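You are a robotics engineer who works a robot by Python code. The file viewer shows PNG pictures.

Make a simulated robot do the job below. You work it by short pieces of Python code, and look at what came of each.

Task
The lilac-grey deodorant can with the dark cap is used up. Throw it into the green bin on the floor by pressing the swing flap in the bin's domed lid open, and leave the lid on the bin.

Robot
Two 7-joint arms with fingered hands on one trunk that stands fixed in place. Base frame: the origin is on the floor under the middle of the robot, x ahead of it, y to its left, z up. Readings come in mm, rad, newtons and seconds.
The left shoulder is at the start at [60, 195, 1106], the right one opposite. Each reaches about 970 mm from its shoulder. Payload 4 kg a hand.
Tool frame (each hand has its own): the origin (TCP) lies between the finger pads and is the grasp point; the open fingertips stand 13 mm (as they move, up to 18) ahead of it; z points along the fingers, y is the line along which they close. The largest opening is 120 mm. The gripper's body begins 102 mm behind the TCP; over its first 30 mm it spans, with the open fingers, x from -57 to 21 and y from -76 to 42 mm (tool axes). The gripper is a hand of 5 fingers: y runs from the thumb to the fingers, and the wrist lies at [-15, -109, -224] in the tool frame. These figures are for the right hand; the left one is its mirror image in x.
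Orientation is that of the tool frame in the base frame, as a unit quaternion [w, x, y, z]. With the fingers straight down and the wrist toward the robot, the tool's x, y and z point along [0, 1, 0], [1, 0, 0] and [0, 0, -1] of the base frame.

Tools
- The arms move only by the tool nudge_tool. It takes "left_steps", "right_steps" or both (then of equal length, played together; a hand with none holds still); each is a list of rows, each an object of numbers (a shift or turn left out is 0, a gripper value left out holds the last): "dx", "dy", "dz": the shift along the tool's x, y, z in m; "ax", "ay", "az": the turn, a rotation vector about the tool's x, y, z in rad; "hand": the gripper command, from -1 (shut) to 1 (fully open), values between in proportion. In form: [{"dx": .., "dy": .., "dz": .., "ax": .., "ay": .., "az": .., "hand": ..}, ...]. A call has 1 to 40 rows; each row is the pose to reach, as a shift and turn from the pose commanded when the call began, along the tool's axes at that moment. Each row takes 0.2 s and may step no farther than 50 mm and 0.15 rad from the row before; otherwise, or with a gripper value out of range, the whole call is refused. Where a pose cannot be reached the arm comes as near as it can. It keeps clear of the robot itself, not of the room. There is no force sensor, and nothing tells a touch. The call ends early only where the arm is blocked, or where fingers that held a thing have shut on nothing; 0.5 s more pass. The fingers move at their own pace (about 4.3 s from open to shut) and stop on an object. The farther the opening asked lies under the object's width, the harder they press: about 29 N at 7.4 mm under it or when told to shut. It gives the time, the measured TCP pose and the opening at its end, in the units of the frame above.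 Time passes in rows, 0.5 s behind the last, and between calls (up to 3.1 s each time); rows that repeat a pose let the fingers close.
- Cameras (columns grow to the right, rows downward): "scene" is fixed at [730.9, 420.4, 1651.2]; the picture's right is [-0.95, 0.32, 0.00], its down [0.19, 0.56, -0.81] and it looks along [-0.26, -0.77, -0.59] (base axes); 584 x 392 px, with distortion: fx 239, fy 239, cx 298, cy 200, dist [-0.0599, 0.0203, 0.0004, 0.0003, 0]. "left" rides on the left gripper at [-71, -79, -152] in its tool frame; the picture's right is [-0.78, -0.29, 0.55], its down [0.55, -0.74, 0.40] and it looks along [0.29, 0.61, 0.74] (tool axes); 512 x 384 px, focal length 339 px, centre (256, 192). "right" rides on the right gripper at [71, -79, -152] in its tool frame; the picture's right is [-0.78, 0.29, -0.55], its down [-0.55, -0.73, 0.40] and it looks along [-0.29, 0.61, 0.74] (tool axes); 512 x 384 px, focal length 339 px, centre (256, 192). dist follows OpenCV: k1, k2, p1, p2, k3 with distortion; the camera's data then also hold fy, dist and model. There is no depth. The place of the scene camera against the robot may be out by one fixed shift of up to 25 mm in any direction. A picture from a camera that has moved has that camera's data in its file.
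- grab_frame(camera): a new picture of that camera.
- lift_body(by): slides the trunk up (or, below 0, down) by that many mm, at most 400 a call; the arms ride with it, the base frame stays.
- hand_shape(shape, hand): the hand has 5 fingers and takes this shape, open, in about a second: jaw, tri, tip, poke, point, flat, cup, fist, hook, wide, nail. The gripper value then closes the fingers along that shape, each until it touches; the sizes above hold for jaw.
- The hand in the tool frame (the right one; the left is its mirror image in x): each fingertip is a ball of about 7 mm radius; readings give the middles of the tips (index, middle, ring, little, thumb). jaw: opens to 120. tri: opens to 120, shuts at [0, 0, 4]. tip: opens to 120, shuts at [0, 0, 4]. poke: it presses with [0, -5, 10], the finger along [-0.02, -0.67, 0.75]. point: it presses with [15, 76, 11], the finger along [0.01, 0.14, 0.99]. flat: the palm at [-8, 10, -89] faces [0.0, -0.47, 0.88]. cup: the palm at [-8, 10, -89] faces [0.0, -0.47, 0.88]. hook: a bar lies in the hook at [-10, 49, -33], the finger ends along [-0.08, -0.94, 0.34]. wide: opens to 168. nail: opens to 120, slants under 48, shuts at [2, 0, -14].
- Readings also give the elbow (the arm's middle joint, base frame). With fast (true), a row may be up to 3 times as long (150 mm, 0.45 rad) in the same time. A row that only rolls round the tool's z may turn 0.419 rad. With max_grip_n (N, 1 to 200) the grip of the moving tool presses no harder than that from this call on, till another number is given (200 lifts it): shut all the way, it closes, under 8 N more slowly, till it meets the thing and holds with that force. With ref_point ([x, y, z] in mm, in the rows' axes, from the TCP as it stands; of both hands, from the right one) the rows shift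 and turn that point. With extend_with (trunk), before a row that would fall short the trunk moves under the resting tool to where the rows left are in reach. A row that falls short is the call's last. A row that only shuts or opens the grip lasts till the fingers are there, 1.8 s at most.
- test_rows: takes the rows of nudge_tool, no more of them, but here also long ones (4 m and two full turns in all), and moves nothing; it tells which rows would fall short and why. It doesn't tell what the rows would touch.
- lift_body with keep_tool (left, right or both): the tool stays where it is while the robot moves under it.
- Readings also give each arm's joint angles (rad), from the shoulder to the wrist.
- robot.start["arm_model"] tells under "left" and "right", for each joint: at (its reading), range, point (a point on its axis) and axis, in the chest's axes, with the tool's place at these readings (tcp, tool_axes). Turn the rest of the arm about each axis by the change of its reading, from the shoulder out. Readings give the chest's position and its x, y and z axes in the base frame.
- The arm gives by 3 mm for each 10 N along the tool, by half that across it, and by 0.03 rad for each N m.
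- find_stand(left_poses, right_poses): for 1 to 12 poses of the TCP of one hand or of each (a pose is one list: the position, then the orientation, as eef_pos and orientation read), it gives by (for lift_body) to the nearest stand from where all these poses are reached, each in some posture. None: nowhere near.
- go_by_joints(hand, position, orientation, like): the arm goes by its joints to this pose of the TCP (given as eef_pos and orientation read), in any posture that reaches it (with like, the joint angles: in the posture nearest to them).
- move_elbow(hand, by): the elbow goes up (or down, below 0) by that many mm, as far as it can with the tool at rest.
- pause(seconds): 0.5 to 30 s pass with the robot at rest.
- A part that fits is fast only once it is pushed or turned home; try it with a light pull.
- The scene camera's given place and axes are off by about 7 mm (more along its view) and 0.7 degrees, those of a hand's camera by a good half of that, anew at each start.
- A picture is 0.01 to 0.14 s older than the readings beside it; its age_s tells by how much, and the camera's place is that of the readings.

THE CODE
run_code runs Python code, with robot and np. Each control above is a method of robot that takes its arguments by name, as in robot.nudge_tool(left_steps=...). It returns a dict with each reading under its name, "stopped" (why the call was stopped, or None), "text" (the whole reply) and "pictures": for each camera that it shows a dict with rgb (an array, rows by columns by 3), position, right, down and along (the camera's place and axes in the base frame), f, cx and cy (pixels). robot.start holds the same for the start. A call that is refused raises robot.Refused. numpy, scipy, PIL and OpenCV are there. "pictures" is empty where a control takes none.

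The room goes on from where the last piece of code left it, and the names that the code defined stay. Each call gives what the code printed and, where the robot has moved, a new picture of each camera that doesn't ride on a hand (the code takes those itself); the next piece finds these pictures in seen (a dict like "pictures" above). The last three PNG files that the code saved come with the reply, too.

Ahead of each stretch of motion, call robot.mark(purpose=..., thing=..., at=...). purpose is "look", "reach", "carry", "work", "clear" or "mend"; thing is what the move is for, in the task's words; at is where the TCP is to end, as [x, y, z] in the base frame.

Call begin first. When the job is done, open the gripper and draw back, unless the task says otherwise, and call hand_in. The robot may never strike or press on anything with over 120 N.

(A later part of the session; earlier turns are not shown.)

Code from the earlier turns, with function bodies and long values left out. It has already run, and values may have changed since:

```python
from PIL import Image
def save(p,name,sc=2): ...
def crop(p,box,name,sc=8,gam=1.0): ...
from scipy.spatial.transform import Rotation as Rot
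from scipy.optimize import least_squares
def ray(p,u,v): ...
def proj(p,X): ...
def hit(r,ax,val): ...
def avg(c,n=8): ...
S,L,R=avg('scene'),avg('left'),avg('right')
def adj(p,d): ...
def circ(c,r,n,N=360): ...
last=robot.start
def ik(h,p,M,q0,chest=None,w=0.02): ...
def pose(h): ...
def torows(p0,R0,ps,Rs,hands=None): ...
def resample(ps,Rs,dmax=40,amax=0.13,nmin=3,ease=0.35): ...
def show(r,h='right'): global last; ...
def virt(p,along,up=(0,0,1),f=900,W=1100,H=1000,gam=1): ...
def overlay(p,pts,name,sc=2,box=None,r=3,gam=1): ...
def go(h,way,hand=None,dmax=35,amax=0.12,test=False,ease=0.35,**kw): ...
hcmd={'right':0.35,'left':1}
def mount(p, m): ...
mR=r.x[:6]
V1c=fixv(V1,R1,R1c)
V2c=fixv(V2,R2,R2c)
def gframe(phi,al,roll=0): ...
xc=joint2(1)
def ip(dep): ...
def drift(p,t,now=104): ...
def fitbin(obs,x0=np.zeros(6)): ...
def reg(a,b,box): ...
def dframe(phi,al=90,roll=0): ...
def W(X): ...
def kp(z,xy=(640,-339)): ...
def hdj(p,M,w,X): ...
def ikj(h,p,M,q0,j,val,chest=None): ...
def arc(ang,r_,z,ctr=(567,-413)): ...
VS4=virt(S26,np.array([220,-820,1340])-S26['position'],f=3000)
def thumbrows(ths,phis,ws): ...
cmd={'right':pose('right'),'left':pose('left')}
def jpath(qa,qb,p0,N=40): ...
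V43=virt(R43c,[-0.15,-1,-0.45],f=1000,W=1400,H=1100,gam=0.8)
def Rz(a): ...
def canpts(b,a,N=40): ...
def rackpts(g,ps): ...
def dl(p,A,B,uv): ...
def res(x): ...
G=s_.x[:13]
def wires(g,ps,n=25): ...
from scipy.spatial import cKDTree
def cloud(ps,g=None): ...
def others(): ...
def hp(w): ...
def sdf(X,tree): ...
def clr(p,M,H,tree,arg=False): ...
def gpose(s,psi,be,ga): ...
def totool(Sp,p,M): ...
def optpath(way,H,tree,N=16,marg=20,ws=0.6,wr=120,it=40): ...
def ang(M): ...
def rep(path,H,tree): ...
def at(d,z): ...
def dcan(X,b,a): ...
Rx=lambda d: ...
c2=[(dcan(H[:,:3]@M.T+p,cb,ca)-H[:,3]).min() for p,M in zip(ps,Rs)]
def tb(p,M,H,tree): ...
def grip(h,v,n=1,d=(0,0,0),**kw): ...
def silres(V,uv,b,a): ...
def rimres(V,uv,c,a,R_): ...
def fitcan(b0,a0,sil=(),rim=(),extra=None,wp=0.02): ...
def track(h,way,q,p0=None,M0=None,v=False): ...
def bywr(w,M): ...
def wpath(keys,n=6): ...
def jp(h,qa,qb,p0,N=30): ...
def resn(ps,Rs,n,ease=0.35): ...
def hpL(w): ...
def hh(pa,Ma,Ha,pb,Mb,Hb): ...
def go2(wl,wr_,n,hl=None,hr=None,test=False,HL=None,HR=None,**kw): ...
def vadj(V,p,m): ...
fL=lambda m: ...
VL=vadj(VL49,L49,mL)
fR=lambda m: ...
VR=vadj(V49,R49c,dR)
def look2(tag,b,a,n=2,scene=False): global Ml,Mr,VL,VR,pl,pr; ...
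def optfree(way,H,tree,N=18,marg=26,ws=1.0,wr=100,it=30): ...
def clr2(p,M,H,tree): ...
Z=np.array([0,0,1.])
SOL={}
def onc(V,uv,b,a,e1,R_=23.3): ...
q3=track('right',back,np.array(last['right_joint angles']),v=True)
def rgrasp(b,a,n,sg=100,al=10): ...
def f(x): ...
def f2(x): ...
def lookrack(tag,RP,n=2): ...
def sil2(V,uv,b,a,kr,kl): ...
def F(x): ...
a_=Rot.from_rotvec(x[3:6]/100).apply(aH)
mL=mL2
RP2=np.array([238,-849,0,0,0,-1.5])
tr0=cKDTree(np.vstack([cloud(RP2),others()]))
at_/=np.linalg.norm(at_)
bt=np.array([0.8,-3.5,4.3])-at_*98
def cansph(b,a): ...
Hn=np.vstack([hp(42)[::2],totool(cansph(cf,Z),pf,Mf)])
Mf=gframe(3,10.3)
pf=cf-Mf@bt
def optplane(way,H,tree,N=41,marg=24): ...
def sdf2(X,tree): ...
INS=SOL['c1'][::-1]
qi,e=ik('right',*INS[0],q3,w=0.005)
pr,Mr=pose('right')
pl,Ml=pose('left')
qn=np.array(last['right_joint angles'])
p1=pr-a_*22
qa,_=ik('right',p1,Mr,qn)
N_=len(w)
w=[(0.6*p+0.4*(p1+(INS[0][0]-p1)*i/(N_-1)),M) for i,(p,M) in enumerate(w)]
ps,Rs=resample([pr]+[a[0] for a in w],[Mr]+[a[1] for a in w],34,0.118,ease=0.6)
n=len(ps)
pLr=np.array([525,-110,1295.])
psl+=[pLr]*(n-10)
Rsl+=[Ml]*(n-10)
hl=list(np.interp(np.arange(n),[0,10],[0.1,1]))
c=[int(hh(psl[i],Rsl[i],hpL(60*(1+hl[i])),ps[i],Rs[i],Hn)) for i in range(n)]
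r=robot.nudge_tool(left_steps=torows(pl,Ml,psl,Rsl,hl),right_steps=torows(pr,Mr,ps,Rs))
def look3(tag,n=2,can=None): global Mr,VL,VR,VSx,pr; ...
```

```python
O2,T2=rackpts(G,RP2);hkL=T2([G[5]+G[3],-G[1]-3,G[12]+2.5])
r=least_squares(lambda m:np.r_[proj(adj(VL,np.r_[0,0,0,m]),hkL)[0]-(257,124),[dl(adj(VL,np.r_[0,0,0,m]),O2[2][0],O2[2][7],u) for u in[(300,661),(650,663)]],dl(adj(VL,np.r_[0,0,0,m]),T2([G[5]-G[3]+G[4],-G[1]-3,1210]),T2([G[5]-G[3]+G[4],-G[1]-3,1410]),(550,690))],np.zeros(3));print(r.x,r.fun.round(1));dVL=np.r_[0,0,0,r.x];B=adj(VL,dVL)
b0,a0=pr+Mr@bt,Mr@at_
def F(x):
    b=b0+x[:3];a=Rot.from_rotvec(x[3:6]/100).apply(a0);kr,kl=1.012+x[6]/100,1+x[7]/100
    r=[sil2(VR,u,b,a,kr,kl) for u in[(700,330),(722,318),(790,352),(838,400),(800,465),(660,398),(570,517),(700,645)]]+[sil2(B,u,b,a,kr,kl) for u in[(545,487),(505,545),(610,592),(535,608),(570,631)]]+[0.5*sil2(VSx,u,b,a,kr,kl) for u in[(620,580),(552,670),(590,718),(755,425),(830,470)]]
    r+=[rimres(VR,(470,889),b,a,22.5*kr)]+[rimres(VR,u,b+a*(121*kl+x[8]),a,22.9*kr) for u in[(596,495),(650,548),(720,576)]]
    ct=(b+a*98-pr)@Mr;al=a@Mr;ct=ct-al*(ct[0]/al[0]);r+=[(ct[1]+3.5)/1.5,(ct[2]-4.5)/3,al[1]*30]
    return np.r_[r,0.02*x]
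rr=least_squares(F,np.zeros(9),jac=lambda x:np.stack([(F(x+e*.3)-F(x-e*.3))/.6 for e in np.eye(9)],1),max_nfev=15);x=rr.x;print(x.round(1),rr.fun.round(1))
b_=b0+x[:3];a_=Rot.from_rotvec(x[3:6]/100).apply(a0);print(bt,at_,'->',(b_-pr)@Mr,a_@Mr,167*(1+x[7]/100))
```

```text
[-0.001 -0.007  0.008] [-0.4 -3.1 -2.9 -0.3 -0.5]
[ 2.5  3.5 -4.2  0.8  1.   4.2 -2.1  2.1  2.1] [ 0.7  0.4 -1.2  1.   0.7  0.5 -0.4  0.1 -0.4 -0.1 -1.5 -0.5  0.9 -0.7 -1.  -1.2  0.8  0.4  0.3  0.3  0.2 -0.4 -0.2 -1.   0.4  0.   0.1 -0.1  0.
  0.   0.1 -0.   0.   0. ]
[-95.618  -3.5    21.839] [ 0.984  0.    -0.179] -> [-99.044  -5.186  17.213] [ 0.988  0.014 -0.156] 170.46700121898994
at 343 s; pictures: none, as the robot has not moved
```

```python
bt,at_=(b_-pr)@Mr,a_@Mr
def cansph(b,a):
    P_=[np.r_[b+a*s,r] for s,r in[(23,23),(36,23),(50,23),(64,23),(78,23),(92,23),(106,23),(121,23),(140,18.5),(153,17.3)]]
    P_+=[np.r_[x,2] for x in circ(b+a*2,21,a,17)[:-1]]+[np.r_[x,6] for x in circ(b+a*12,17,a,13)[:-1]]+[np.r_[x,3] for x in circ(b+a*167.5,14,a,13)[:-1]]
    return np.array(P_)
RP2=np.array([237,-849,0,0,0,-0.7]);tr0=cKDTree(np.vstack([cloud(RP2),others()]))
Mf=gframe(2,9.3);Mf=Rot.align_vectors([Z],[Mf@at_])[0].as_matrix()@Mf;cf=np.array([196,-844,1212.]);pf=cf-Mf@bt;Hn=np.vstack([hp(42)[::2],totool(cansph(cf,Z),pf,Mf)])
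init=[(pf,Mf)]+[(p+[0,0,3],M) for p,M in SOL['c1'][10::5]]
INS,c=optfree(init,Hn,tr0,N=41,it=22,ws=3,marg=27);INS=INS[::-1]
cl=[int(clr2(p,M,Hn,tr0)[0]) for p,M in INS];print(cl);print([(i,p.round().tolist(),ang(M).tolist(),(p+M@bt).round().tolist()) for i,(p,M) in enumerate(INS) if i%4==0]);assert min(cl)>=12
k=next(i for i,(p,M) in enumerate(INS) if (p+M@bt)[2]<1262);print(k)
go('right',INS[5:k+1],dmax=12,amax=0.05)
look3(59,1)
```

```text
[51, 51, 49, 45, 40, 36, 32, 30, 27, 26, 25, 24, 24, 23, 22, 22, 22, 23, 22, 21, 21, 22, 23, 23, 24, 22, 19, 18, 16, 16, 15, 14, 14, 14, 14, 15, 15, 15, 16, 16, 17]
[(0, [196.0, -680.0, 1353.0], [6.0, -23.0, 21.0], [240.0, -727.0, 1276.0]), (4, [194.0, -698.0, 1349.0], [5.0, -22.0, 20.0], [237.0, -744.0, 1270.0]), (8, [192.0, -720.0, 1353.0], [4.0, -24.0, 22.0], [237.0, -769.0, 1277.0]), (12, [190.0, -742.0, 1361.0], [2.0, -26.0, 24.0], [237.0, -796.0, 1289.0]), (16, [189.0, -762.0, 1361.0], [0.0, -27.0, 24.0], [234.0, -817.0, 1290.0]), (20, [187.0, -778.0, 1351.0], [-1.0, -27.0, 23.0], [229.0, -835.0, 1279.0]), (24, [186.0, -792.0, 1337.0], [-2.0, -27.0, 22.0], [226.0, -849.0, 1265.0]), (28, [187.0, -799.0, 1323.0], [-3.0, -22.0, 19.0], [222.0, -852.0, 1245.0]), (32, [188.0, -811.0, 1317.0], [-4.0, -12.0, 13.0], [214.0, -850.0, 1228.0]), (36, [190.0, -826.0, 1314.0], [-3.0, -1.0, 6.0], [205.0, -846.0, 1216.0]), (40, [192.0, -843.0, 1313.0], [2.0, 9.0, -1.0], [196.0, -844.0, 1212.0])]
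25
stopped None t 349.7
right [186.3, -791.2, 1331.1] [0.489, 0.288, -0.444, 0.693] open 35.2 q [0.826, 0.028, -0.007, 1.703, 1.127, -1.525, 0.991] elb [92.3, -346.9, 1424.8]
chest [-3.1, -3.1, 1107.6]
at 350 s; pictures: scene, a.png, b.png, c.png
```

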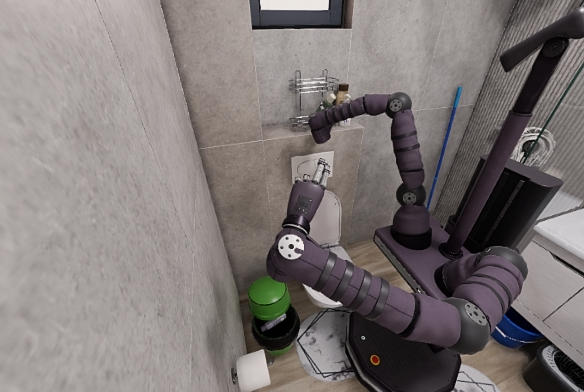

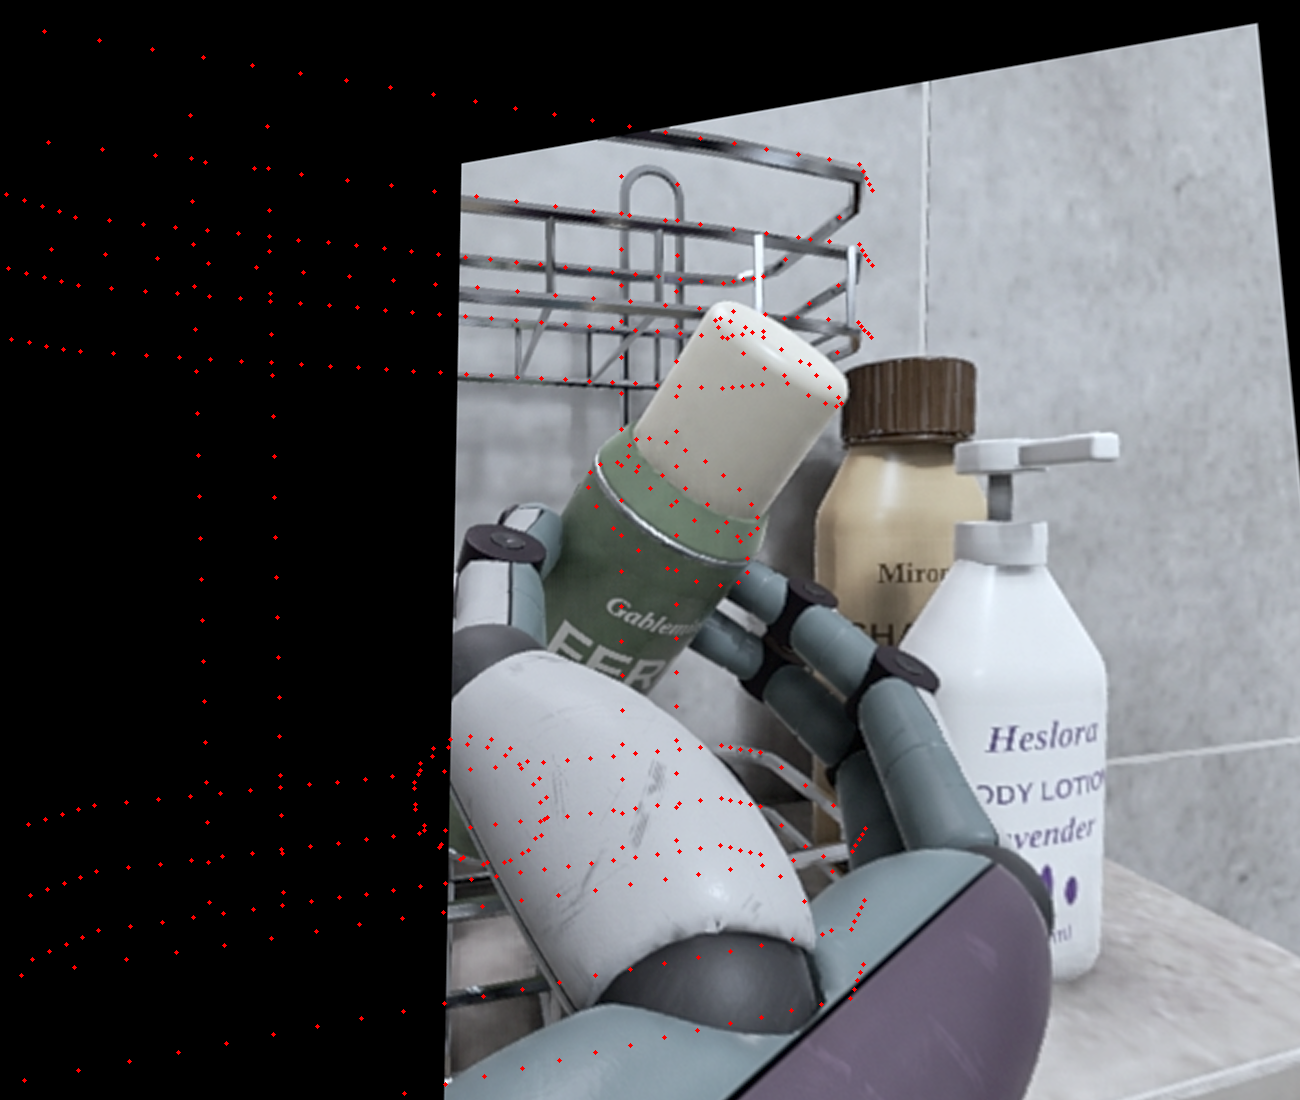

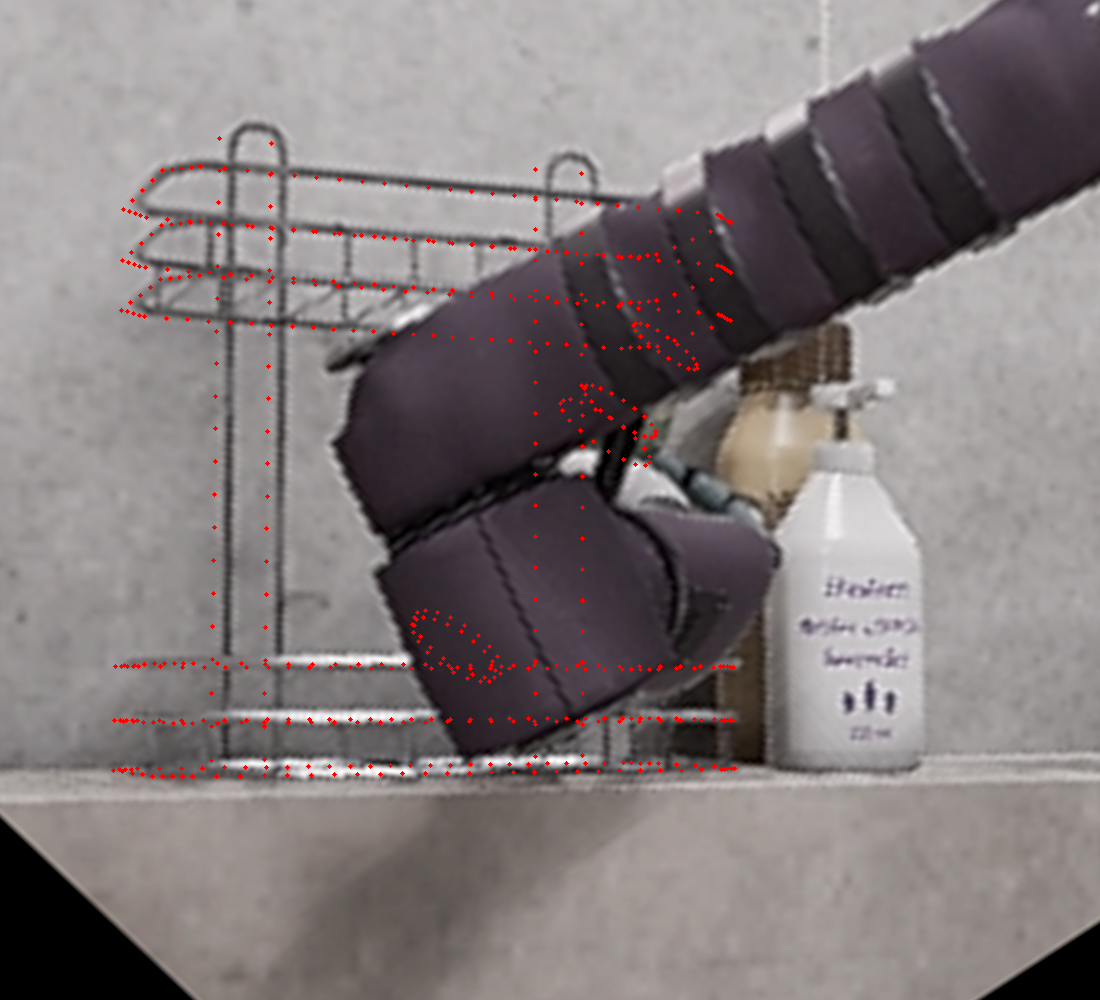

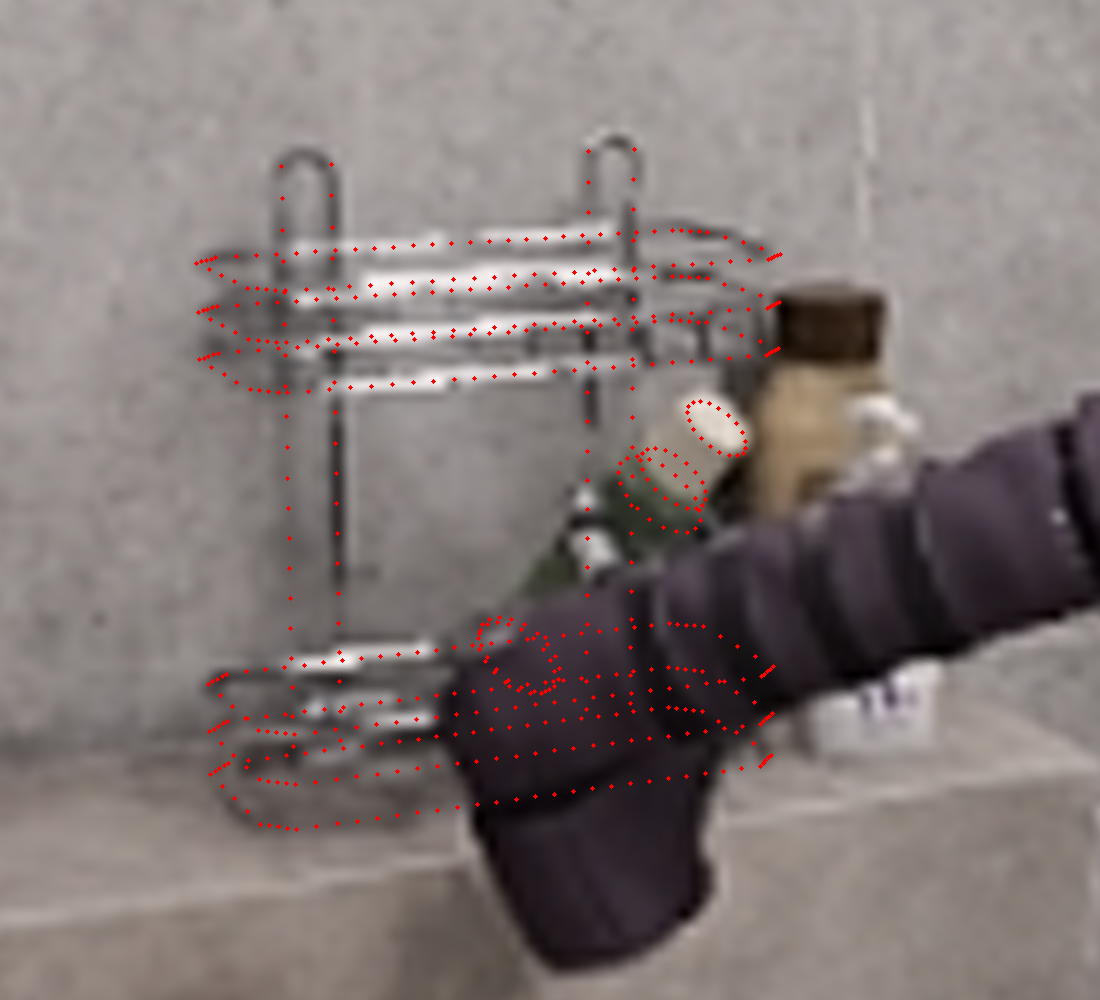

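```python
go('right',INS[k+1:],dmax=7,amax=0.05)
look3(60,2);print(pr+Mr@bt,Mr@at_,last['right_fingertips'])
```

```text
stopped None t 357.8
right [191.9, -841.6, 1311.8] [0.455, 0.55, -0.524, 0.465] open 34.7 q [0.852, -0.002, -0.047, 1.497, 1.412, -1.285, 0.07] elb [84.9, -343.0, 1427.2]
chest [-3.2, -3.2, 1107.6]
[ 195.824 -843.232 1211.228] [-0.001  0.002  1.   ] [[8.0, 22.3, 5.9], [-9.3, 23.2, 5.1], [-24.7, -6.3, -78.5], [-38.2, -7.6, -83.8], [-0.1, -29.3, 4.5]]
at 358 s; pictures: scene, a.png, b.png, c.png
```

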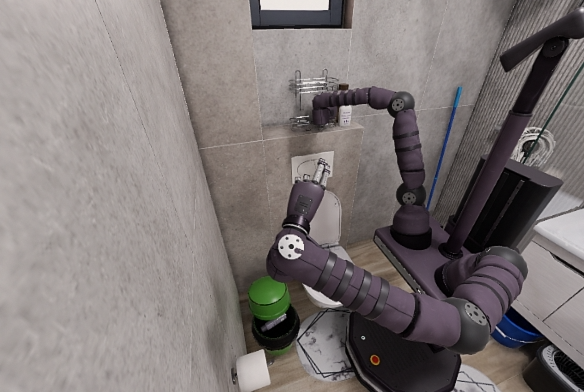

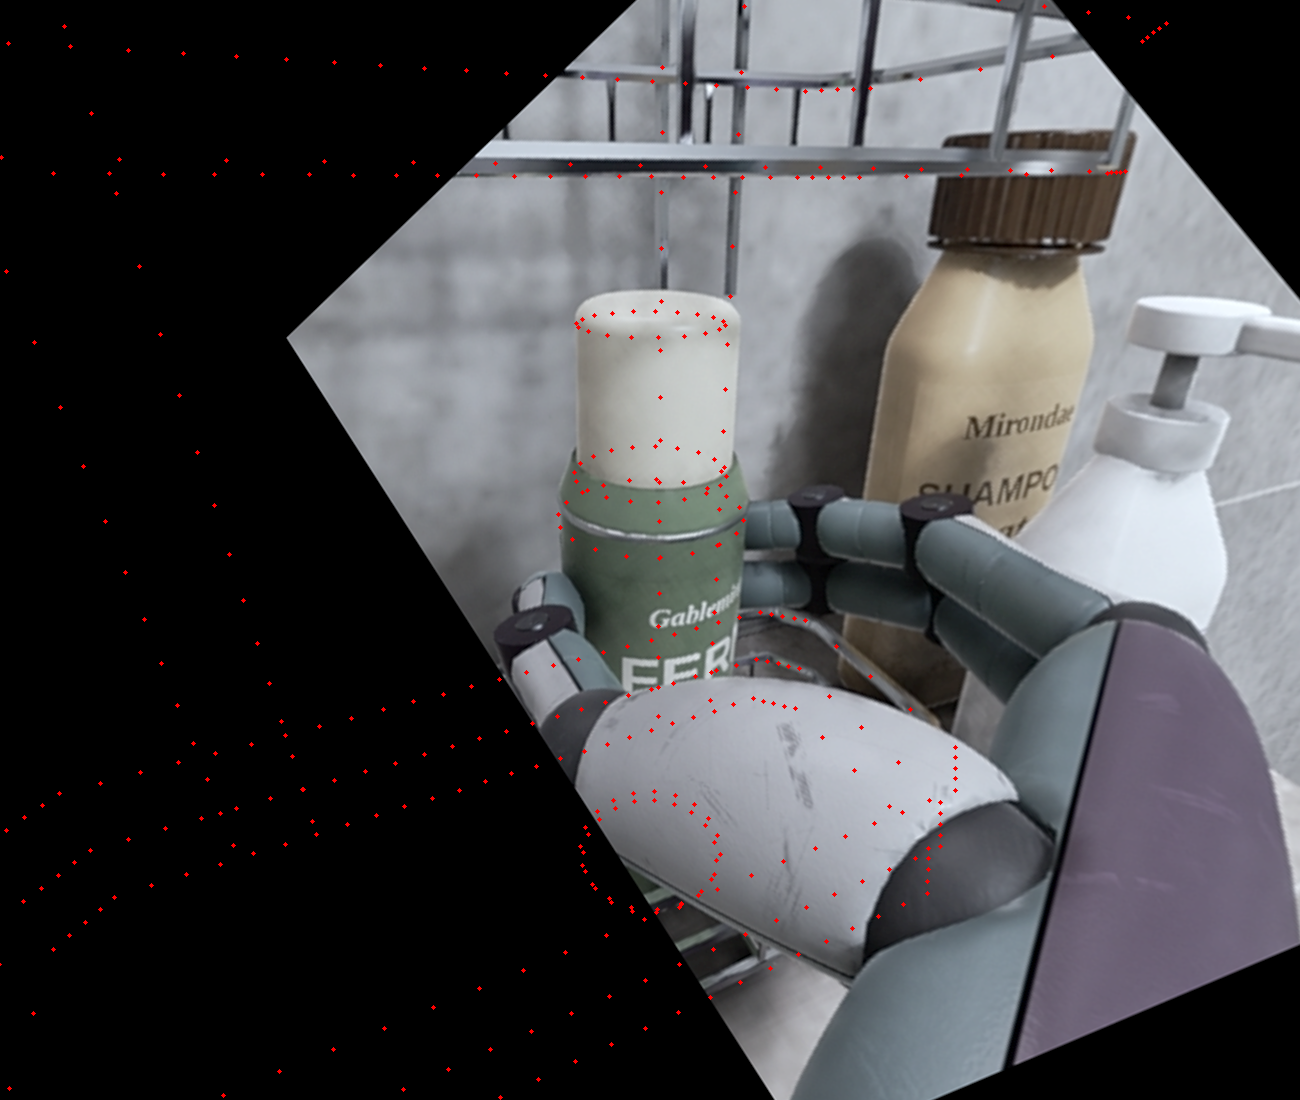

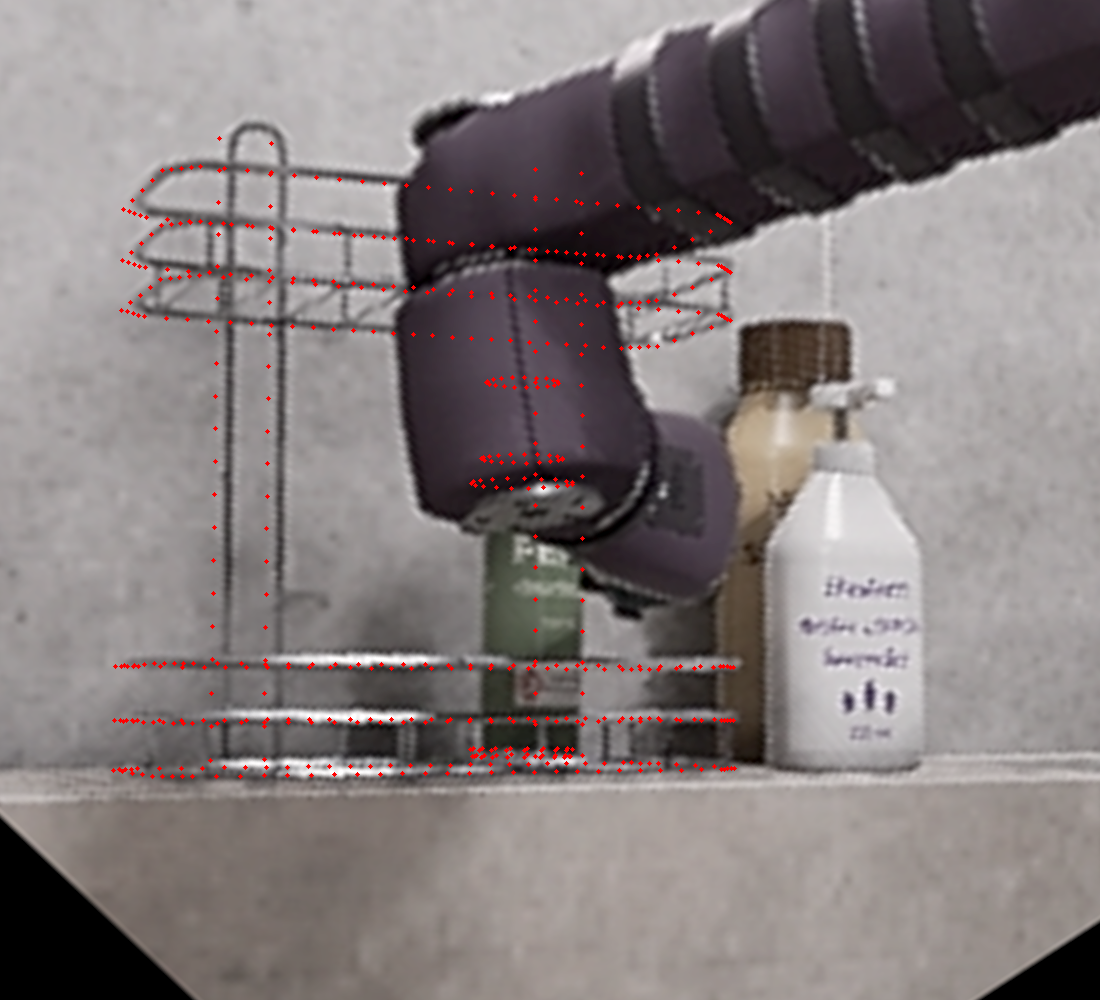

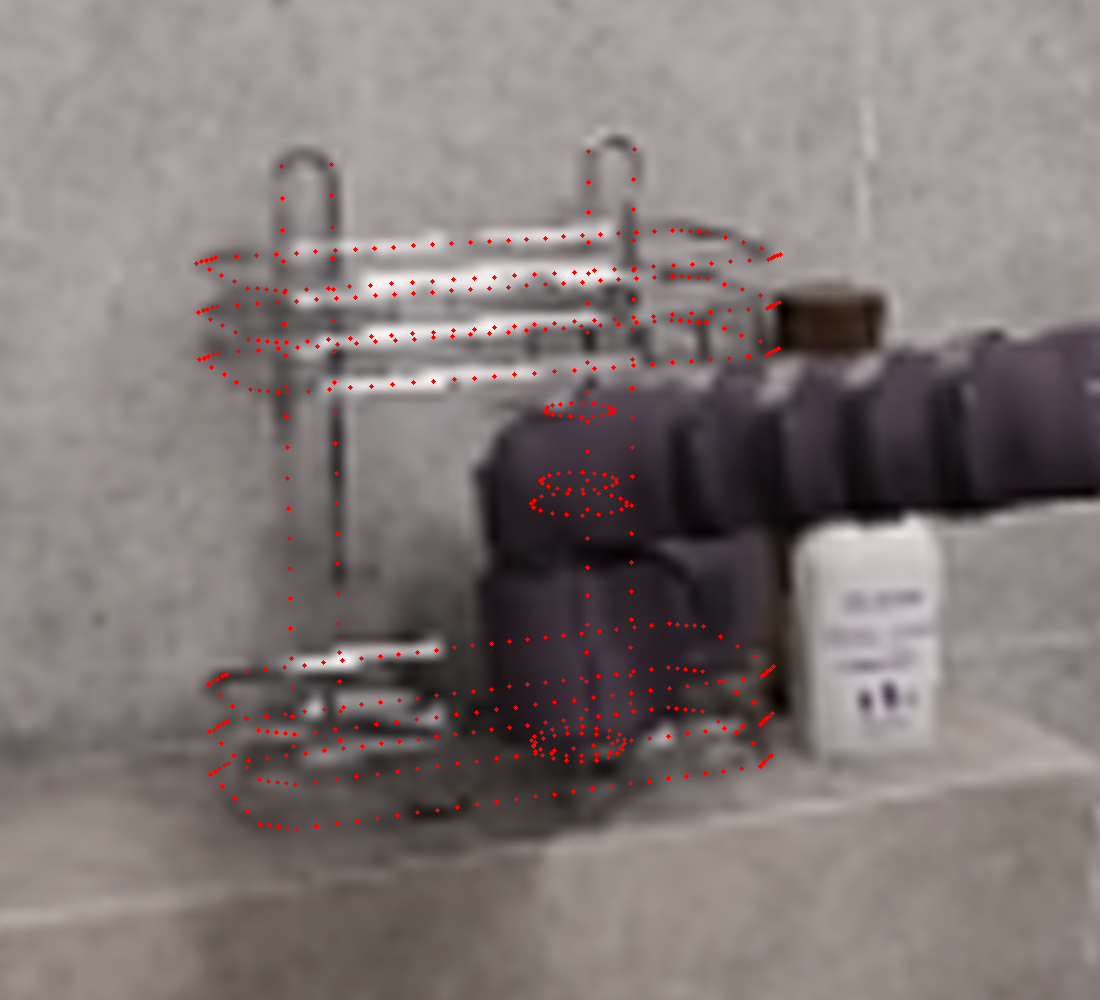

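```python
print('now top',hit(ray(VR,658,307),1,-842),'rail front',hit(ray(VR,700,158),1,-797),'rail back',hit(ray(VR,700,79),1,-900))
print('first top',hit(ray(V2c,789,737),1,-842),'rail',hit(ray(V2c,800,680),1,-797),hit(ray(V2c,800,653),1,-900),'V1',hit(ray(V1c,543,614),1,-842),hit(ray(V1c,560,548),1,-797))
print('ring now',hit(ray(VR,650,538),1,-842+20),'ring first',hit(ray(V2c,800,867),1,-842+23),hit(ray(V1c,550,731),1,-842+23))
print('label',[onc(VR,u,np.array([195.,-842,1211]),Z,np.array([0,1.,0])) for u in[(622,672),(650,618)]])
crop(VL,(420,600,680,820),'a.png',4)
```

```text
now top [ 194.4 -842.  1379.5] rail front [ 209.1 -797.  1405.6] rail back [ 155.4 -900.  1427.8]
first top [ 194.2 -842.  1377.4] rail [ 196.5 -797.  1405. ] [ 181.5 -900.  1405.7] V1 [ 194.7 -842.  1377.5] [ 185.8 -797.  1404.8]
ring now [ 205.2 -822.  1336. ] ring first [ 193.3 -819.  1335.3] [ 190.6 -819.  1334. ]
label [(90, -44), (105, -27)]
at 358 s; pictures: a.png
```

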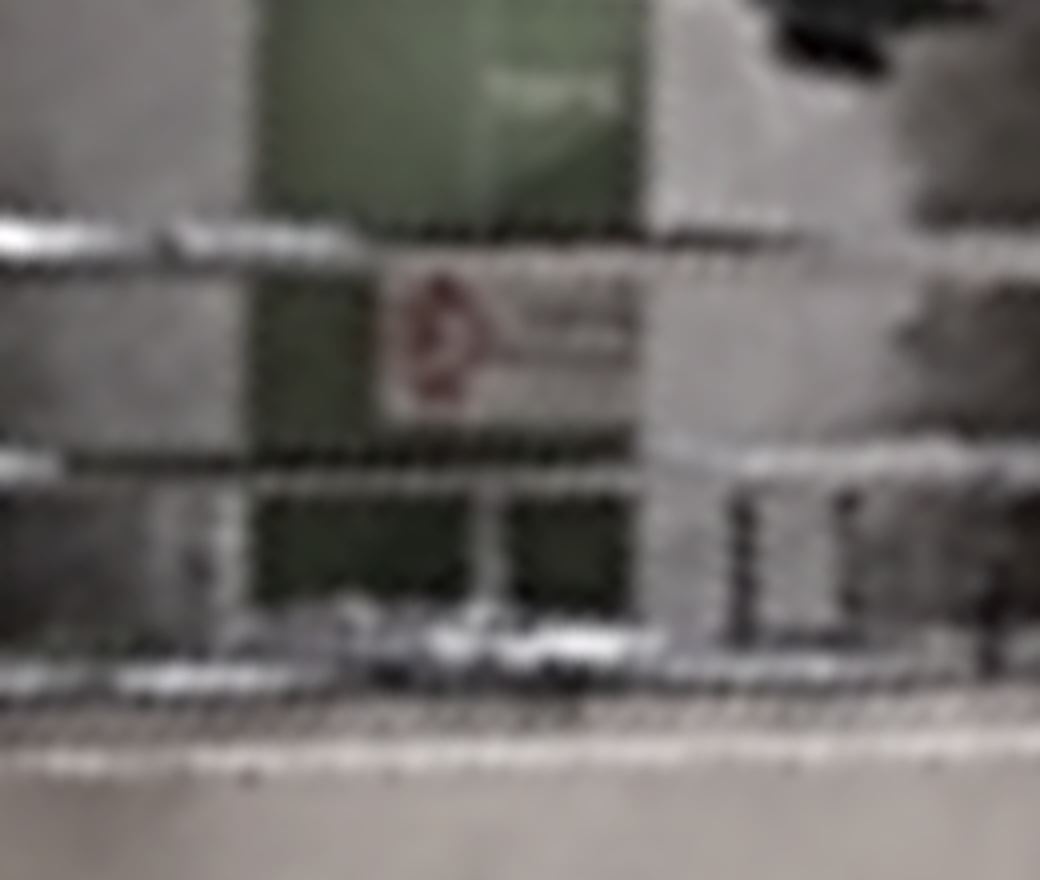

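```python
p0,R0=cmd['right'];go('right',[(p0+[0,0,-2.5],R0)],dmax=1.5,ease=0)
robot.mark(purpose='clear',thing='green deodorant can',at=[260.,-620.,1360.])
p0,R0=cmd['right'];hs=[-0.33,-0.27,-0.2,0.12]
r=robot.nudge_tool(right_steps=torows(p0,R0,[p0]*4,[R0]*4,hs));show(r);hcmd['right']=0.12;print(r['right_fingertips'])
look3(61,1,can=(np.array([195,-843,1208.]),Z))
```

```text
stopped None t 362.7
right [192.5, -842.1, 1309.5] [0.454, 0.549, -0.525, 0.465] open 35.0 q [0.852, 0.002, -0.049, 1.497, 1.412, -1.286, 0.077] elb [82.7, -345.0, 1429.4]
chest [-3.2, -3.1, 1107.7]
stopped None t 364.3
right [192.9, -841.9, 1309.1] [0.454, 0.549, -0.525, 0.465] open 66.8 q [0.852, 0.002, -0.047, 1.497, 1.412, -1.286, 0.077] elb [82.7, -345.0, 1429.4]
chest [-3.1, -3.1, 1107.6]
[[8.8, 41.2, 5.3], [-9.4, 41.3, 4.5], [-24.9, -9.7, -66.0], [-37.3, -11.3, -73.8], [0.2, -42.4, 4.1]]
at 365 s; pictures: scene, a.png, b.png, c.png
```

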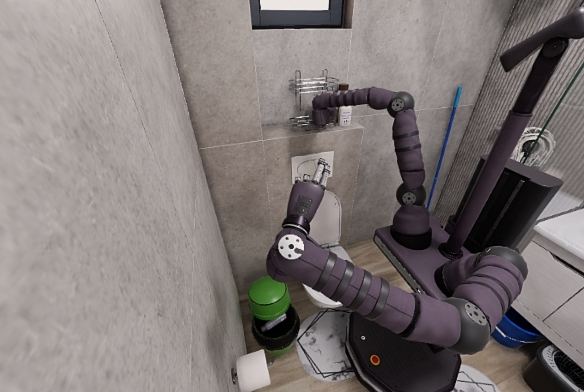

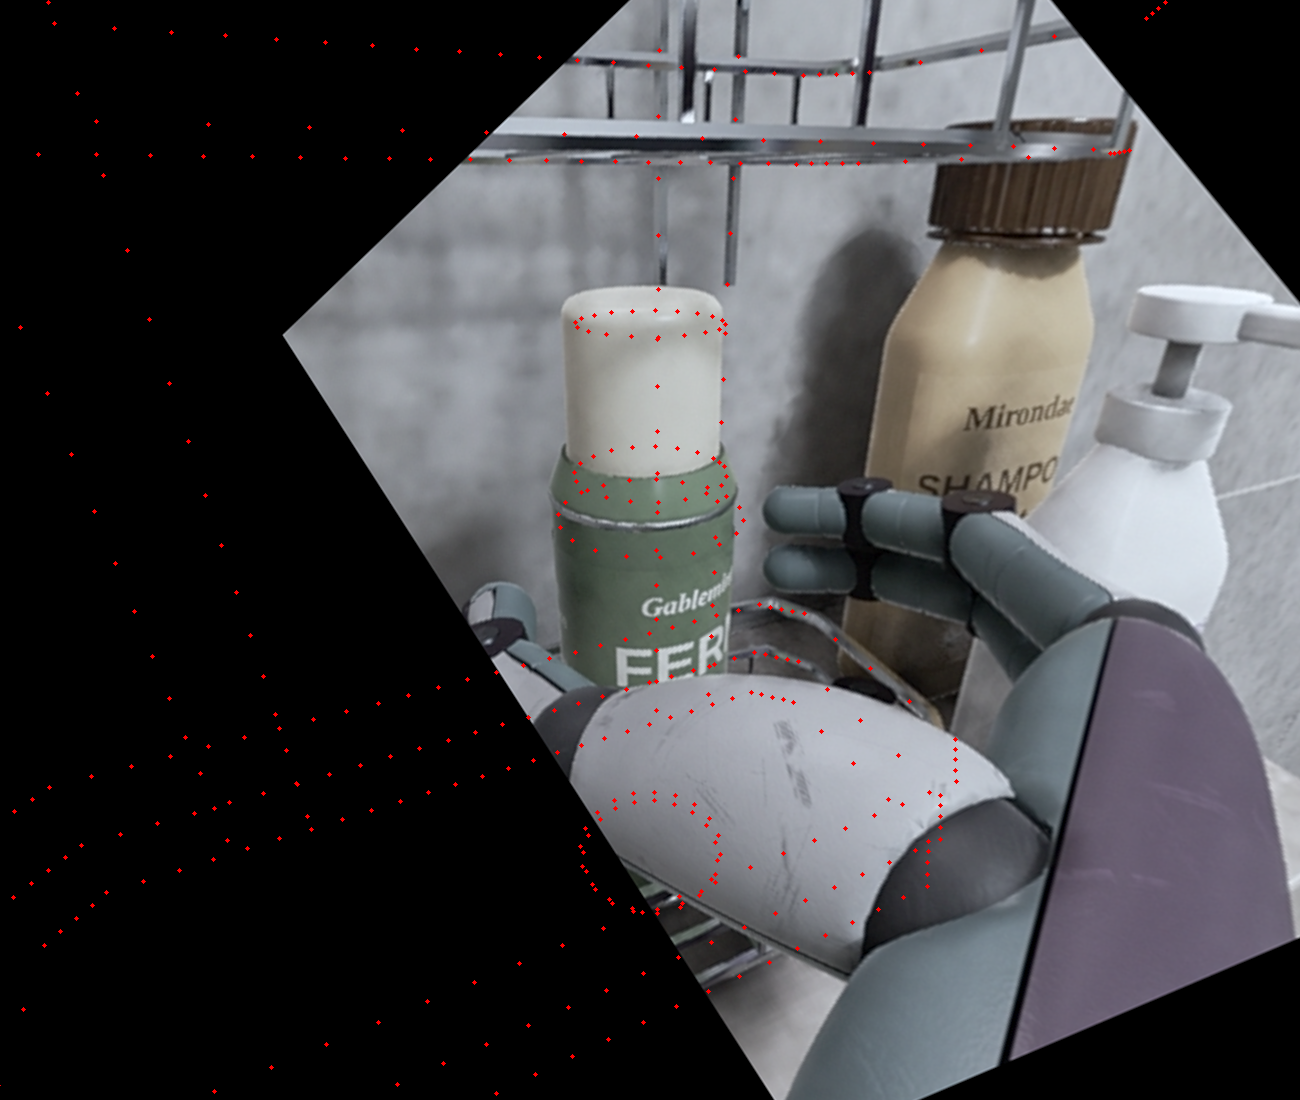

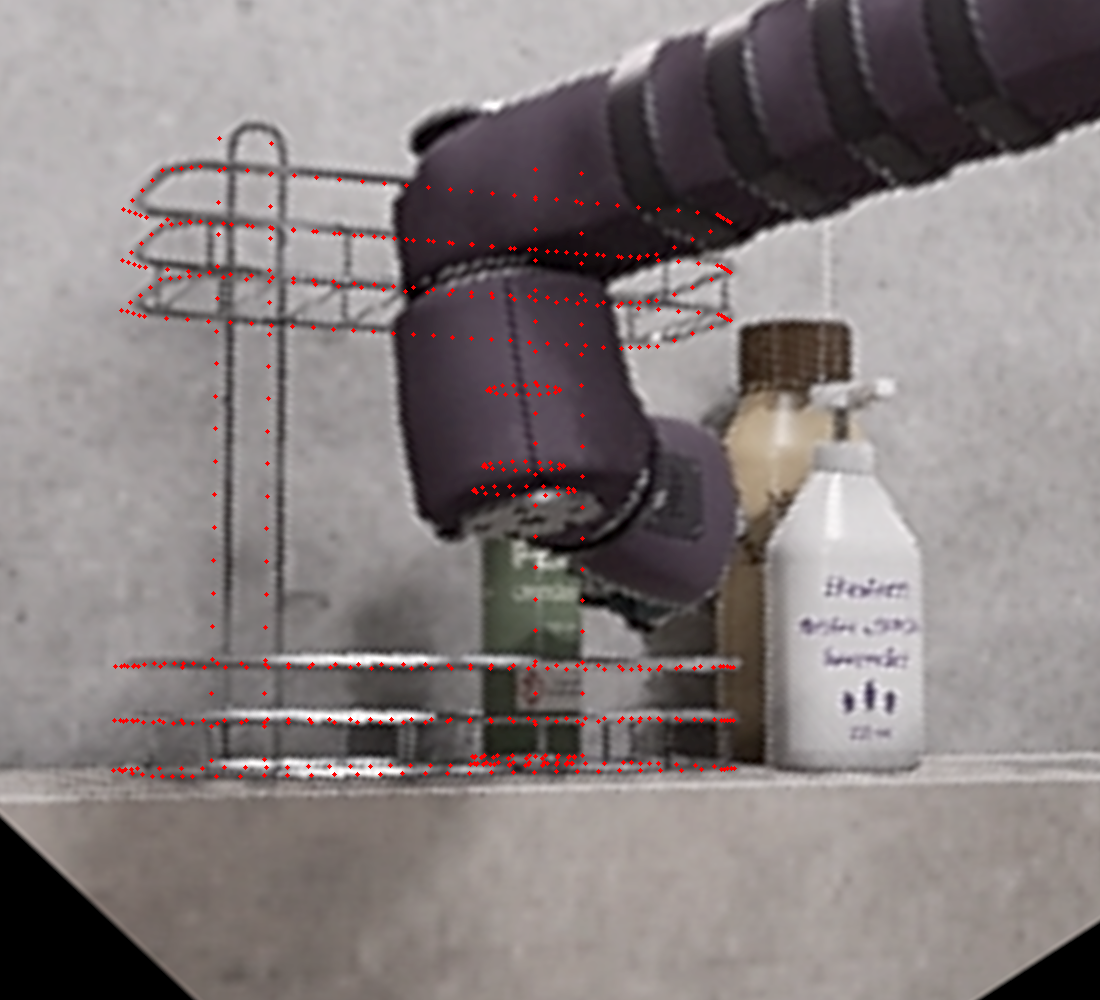

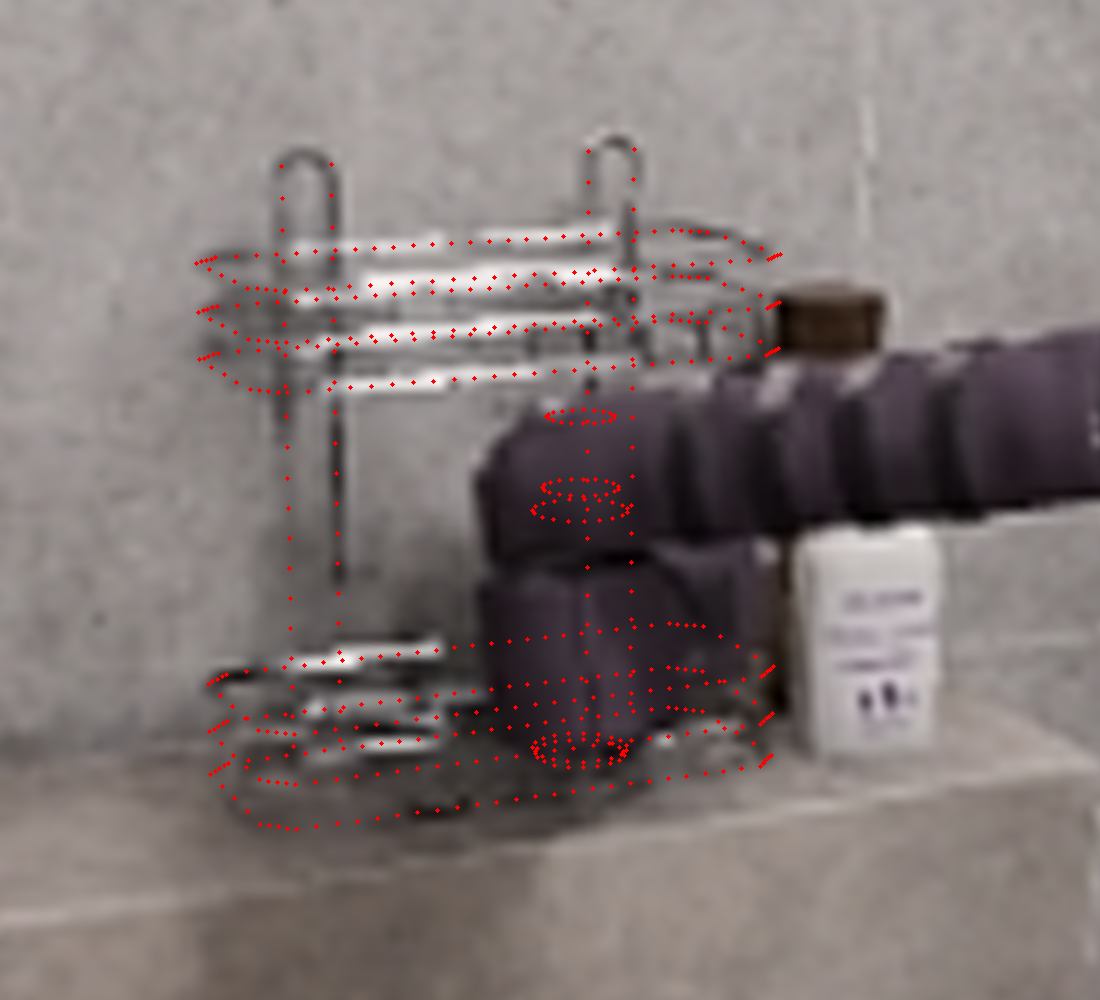

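```python
p0,R0=pose('right');cmd['right']=(p0,R0)
way=[(p0+[3,12,10],R0),(p0+[4,50,18],R0),(p0+[8,110,24],R0),(np.array([240,-640,1345.]),gframe(14,14)),(np.array([300,-580,1350.]),gframe(30,22))]
ps,Rs=resample([p0]+[w[0] for w in way],[R0]+[w[1] for w in way],22,0.1,ease=0.8);n=len(ps);hs=list(np.interp([p[1] for p in ps],[-740,-590],[0.12,1]))
c1=[int(clr2(p,M,hp(60*(1+h)),tr0)[0]) for p,M,h in zip(ps,Rs,hs)];c2=[int((dcan(hp(68)[:,:3]@M.T+p,np.array([196.5,-844,1208]),Z)-hp(68)[:,3]).min()) for p,M in zip(ps,Rs)];print(c1,c2);assert min(c1)>10 and min(c2)>4
r=robot.nudge_tool(right_steps=torows(p0,R0,ps,Rs,hs));show(r,'both');hcmd['right']=1;cmd['right']=pose('right')
R62c=mount(avg('right',2),mR);S62=adj(avg('scene',4),xc[:6])
save(virt(R62c,V43['along'],f=1000,W=1400,H=1100,gam=0.8),'a.png',1)
box=(230,265,315,362)
A_=np.hstack([np.array(Image.fromarray((255*(p['rgb']/255.)**0.7).astype(np.uint8)).crop(box).resize((680,776),Image.BICUBIC)) for p in(S,S62)]);Image.fromarray(A_).save('b.png')
Image.fromarray(np.vstack([np.array(Image.fromarray(p['rgb']).resize((1168,784),Image.LANCZOS)) for p in(S,S62)])).save('c.png')
```

```text
[18, 21, 24, 29, 36, 44, 49, 49, 49, 49, 49, 49, 49, 49, 49, 49, 49, 49, 49, 49] [7, 9, 13, 18, 27, 40, 56, 74, 90, 106, 123, 140, 158, 170, 181, 192, 201, 208, 212, 215]
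stopped None t 372.5
left [525.8, -108.8, 1297.4] [0.616, 0.731, -0.295, 0.001] open 113.9 q [0.335, 1.211, 1.492, 1.072, 0.408, 1.405, -1.674] elb [386.4, 303.7, 1195.7]
right [299.3, -579.2, 1350.5] [0.28, 0.719, -0.416, 0.482] open 113.8 q [0.569, -0.489, 0.271, 1.918, 1.676, -1.41, -0.307] elb [-47.1, -232.8, 1441.8]
chest [-2.8, -3.5, 1108.3]
at 373 s; pictures: scene, a.png, b.png, c.png
```

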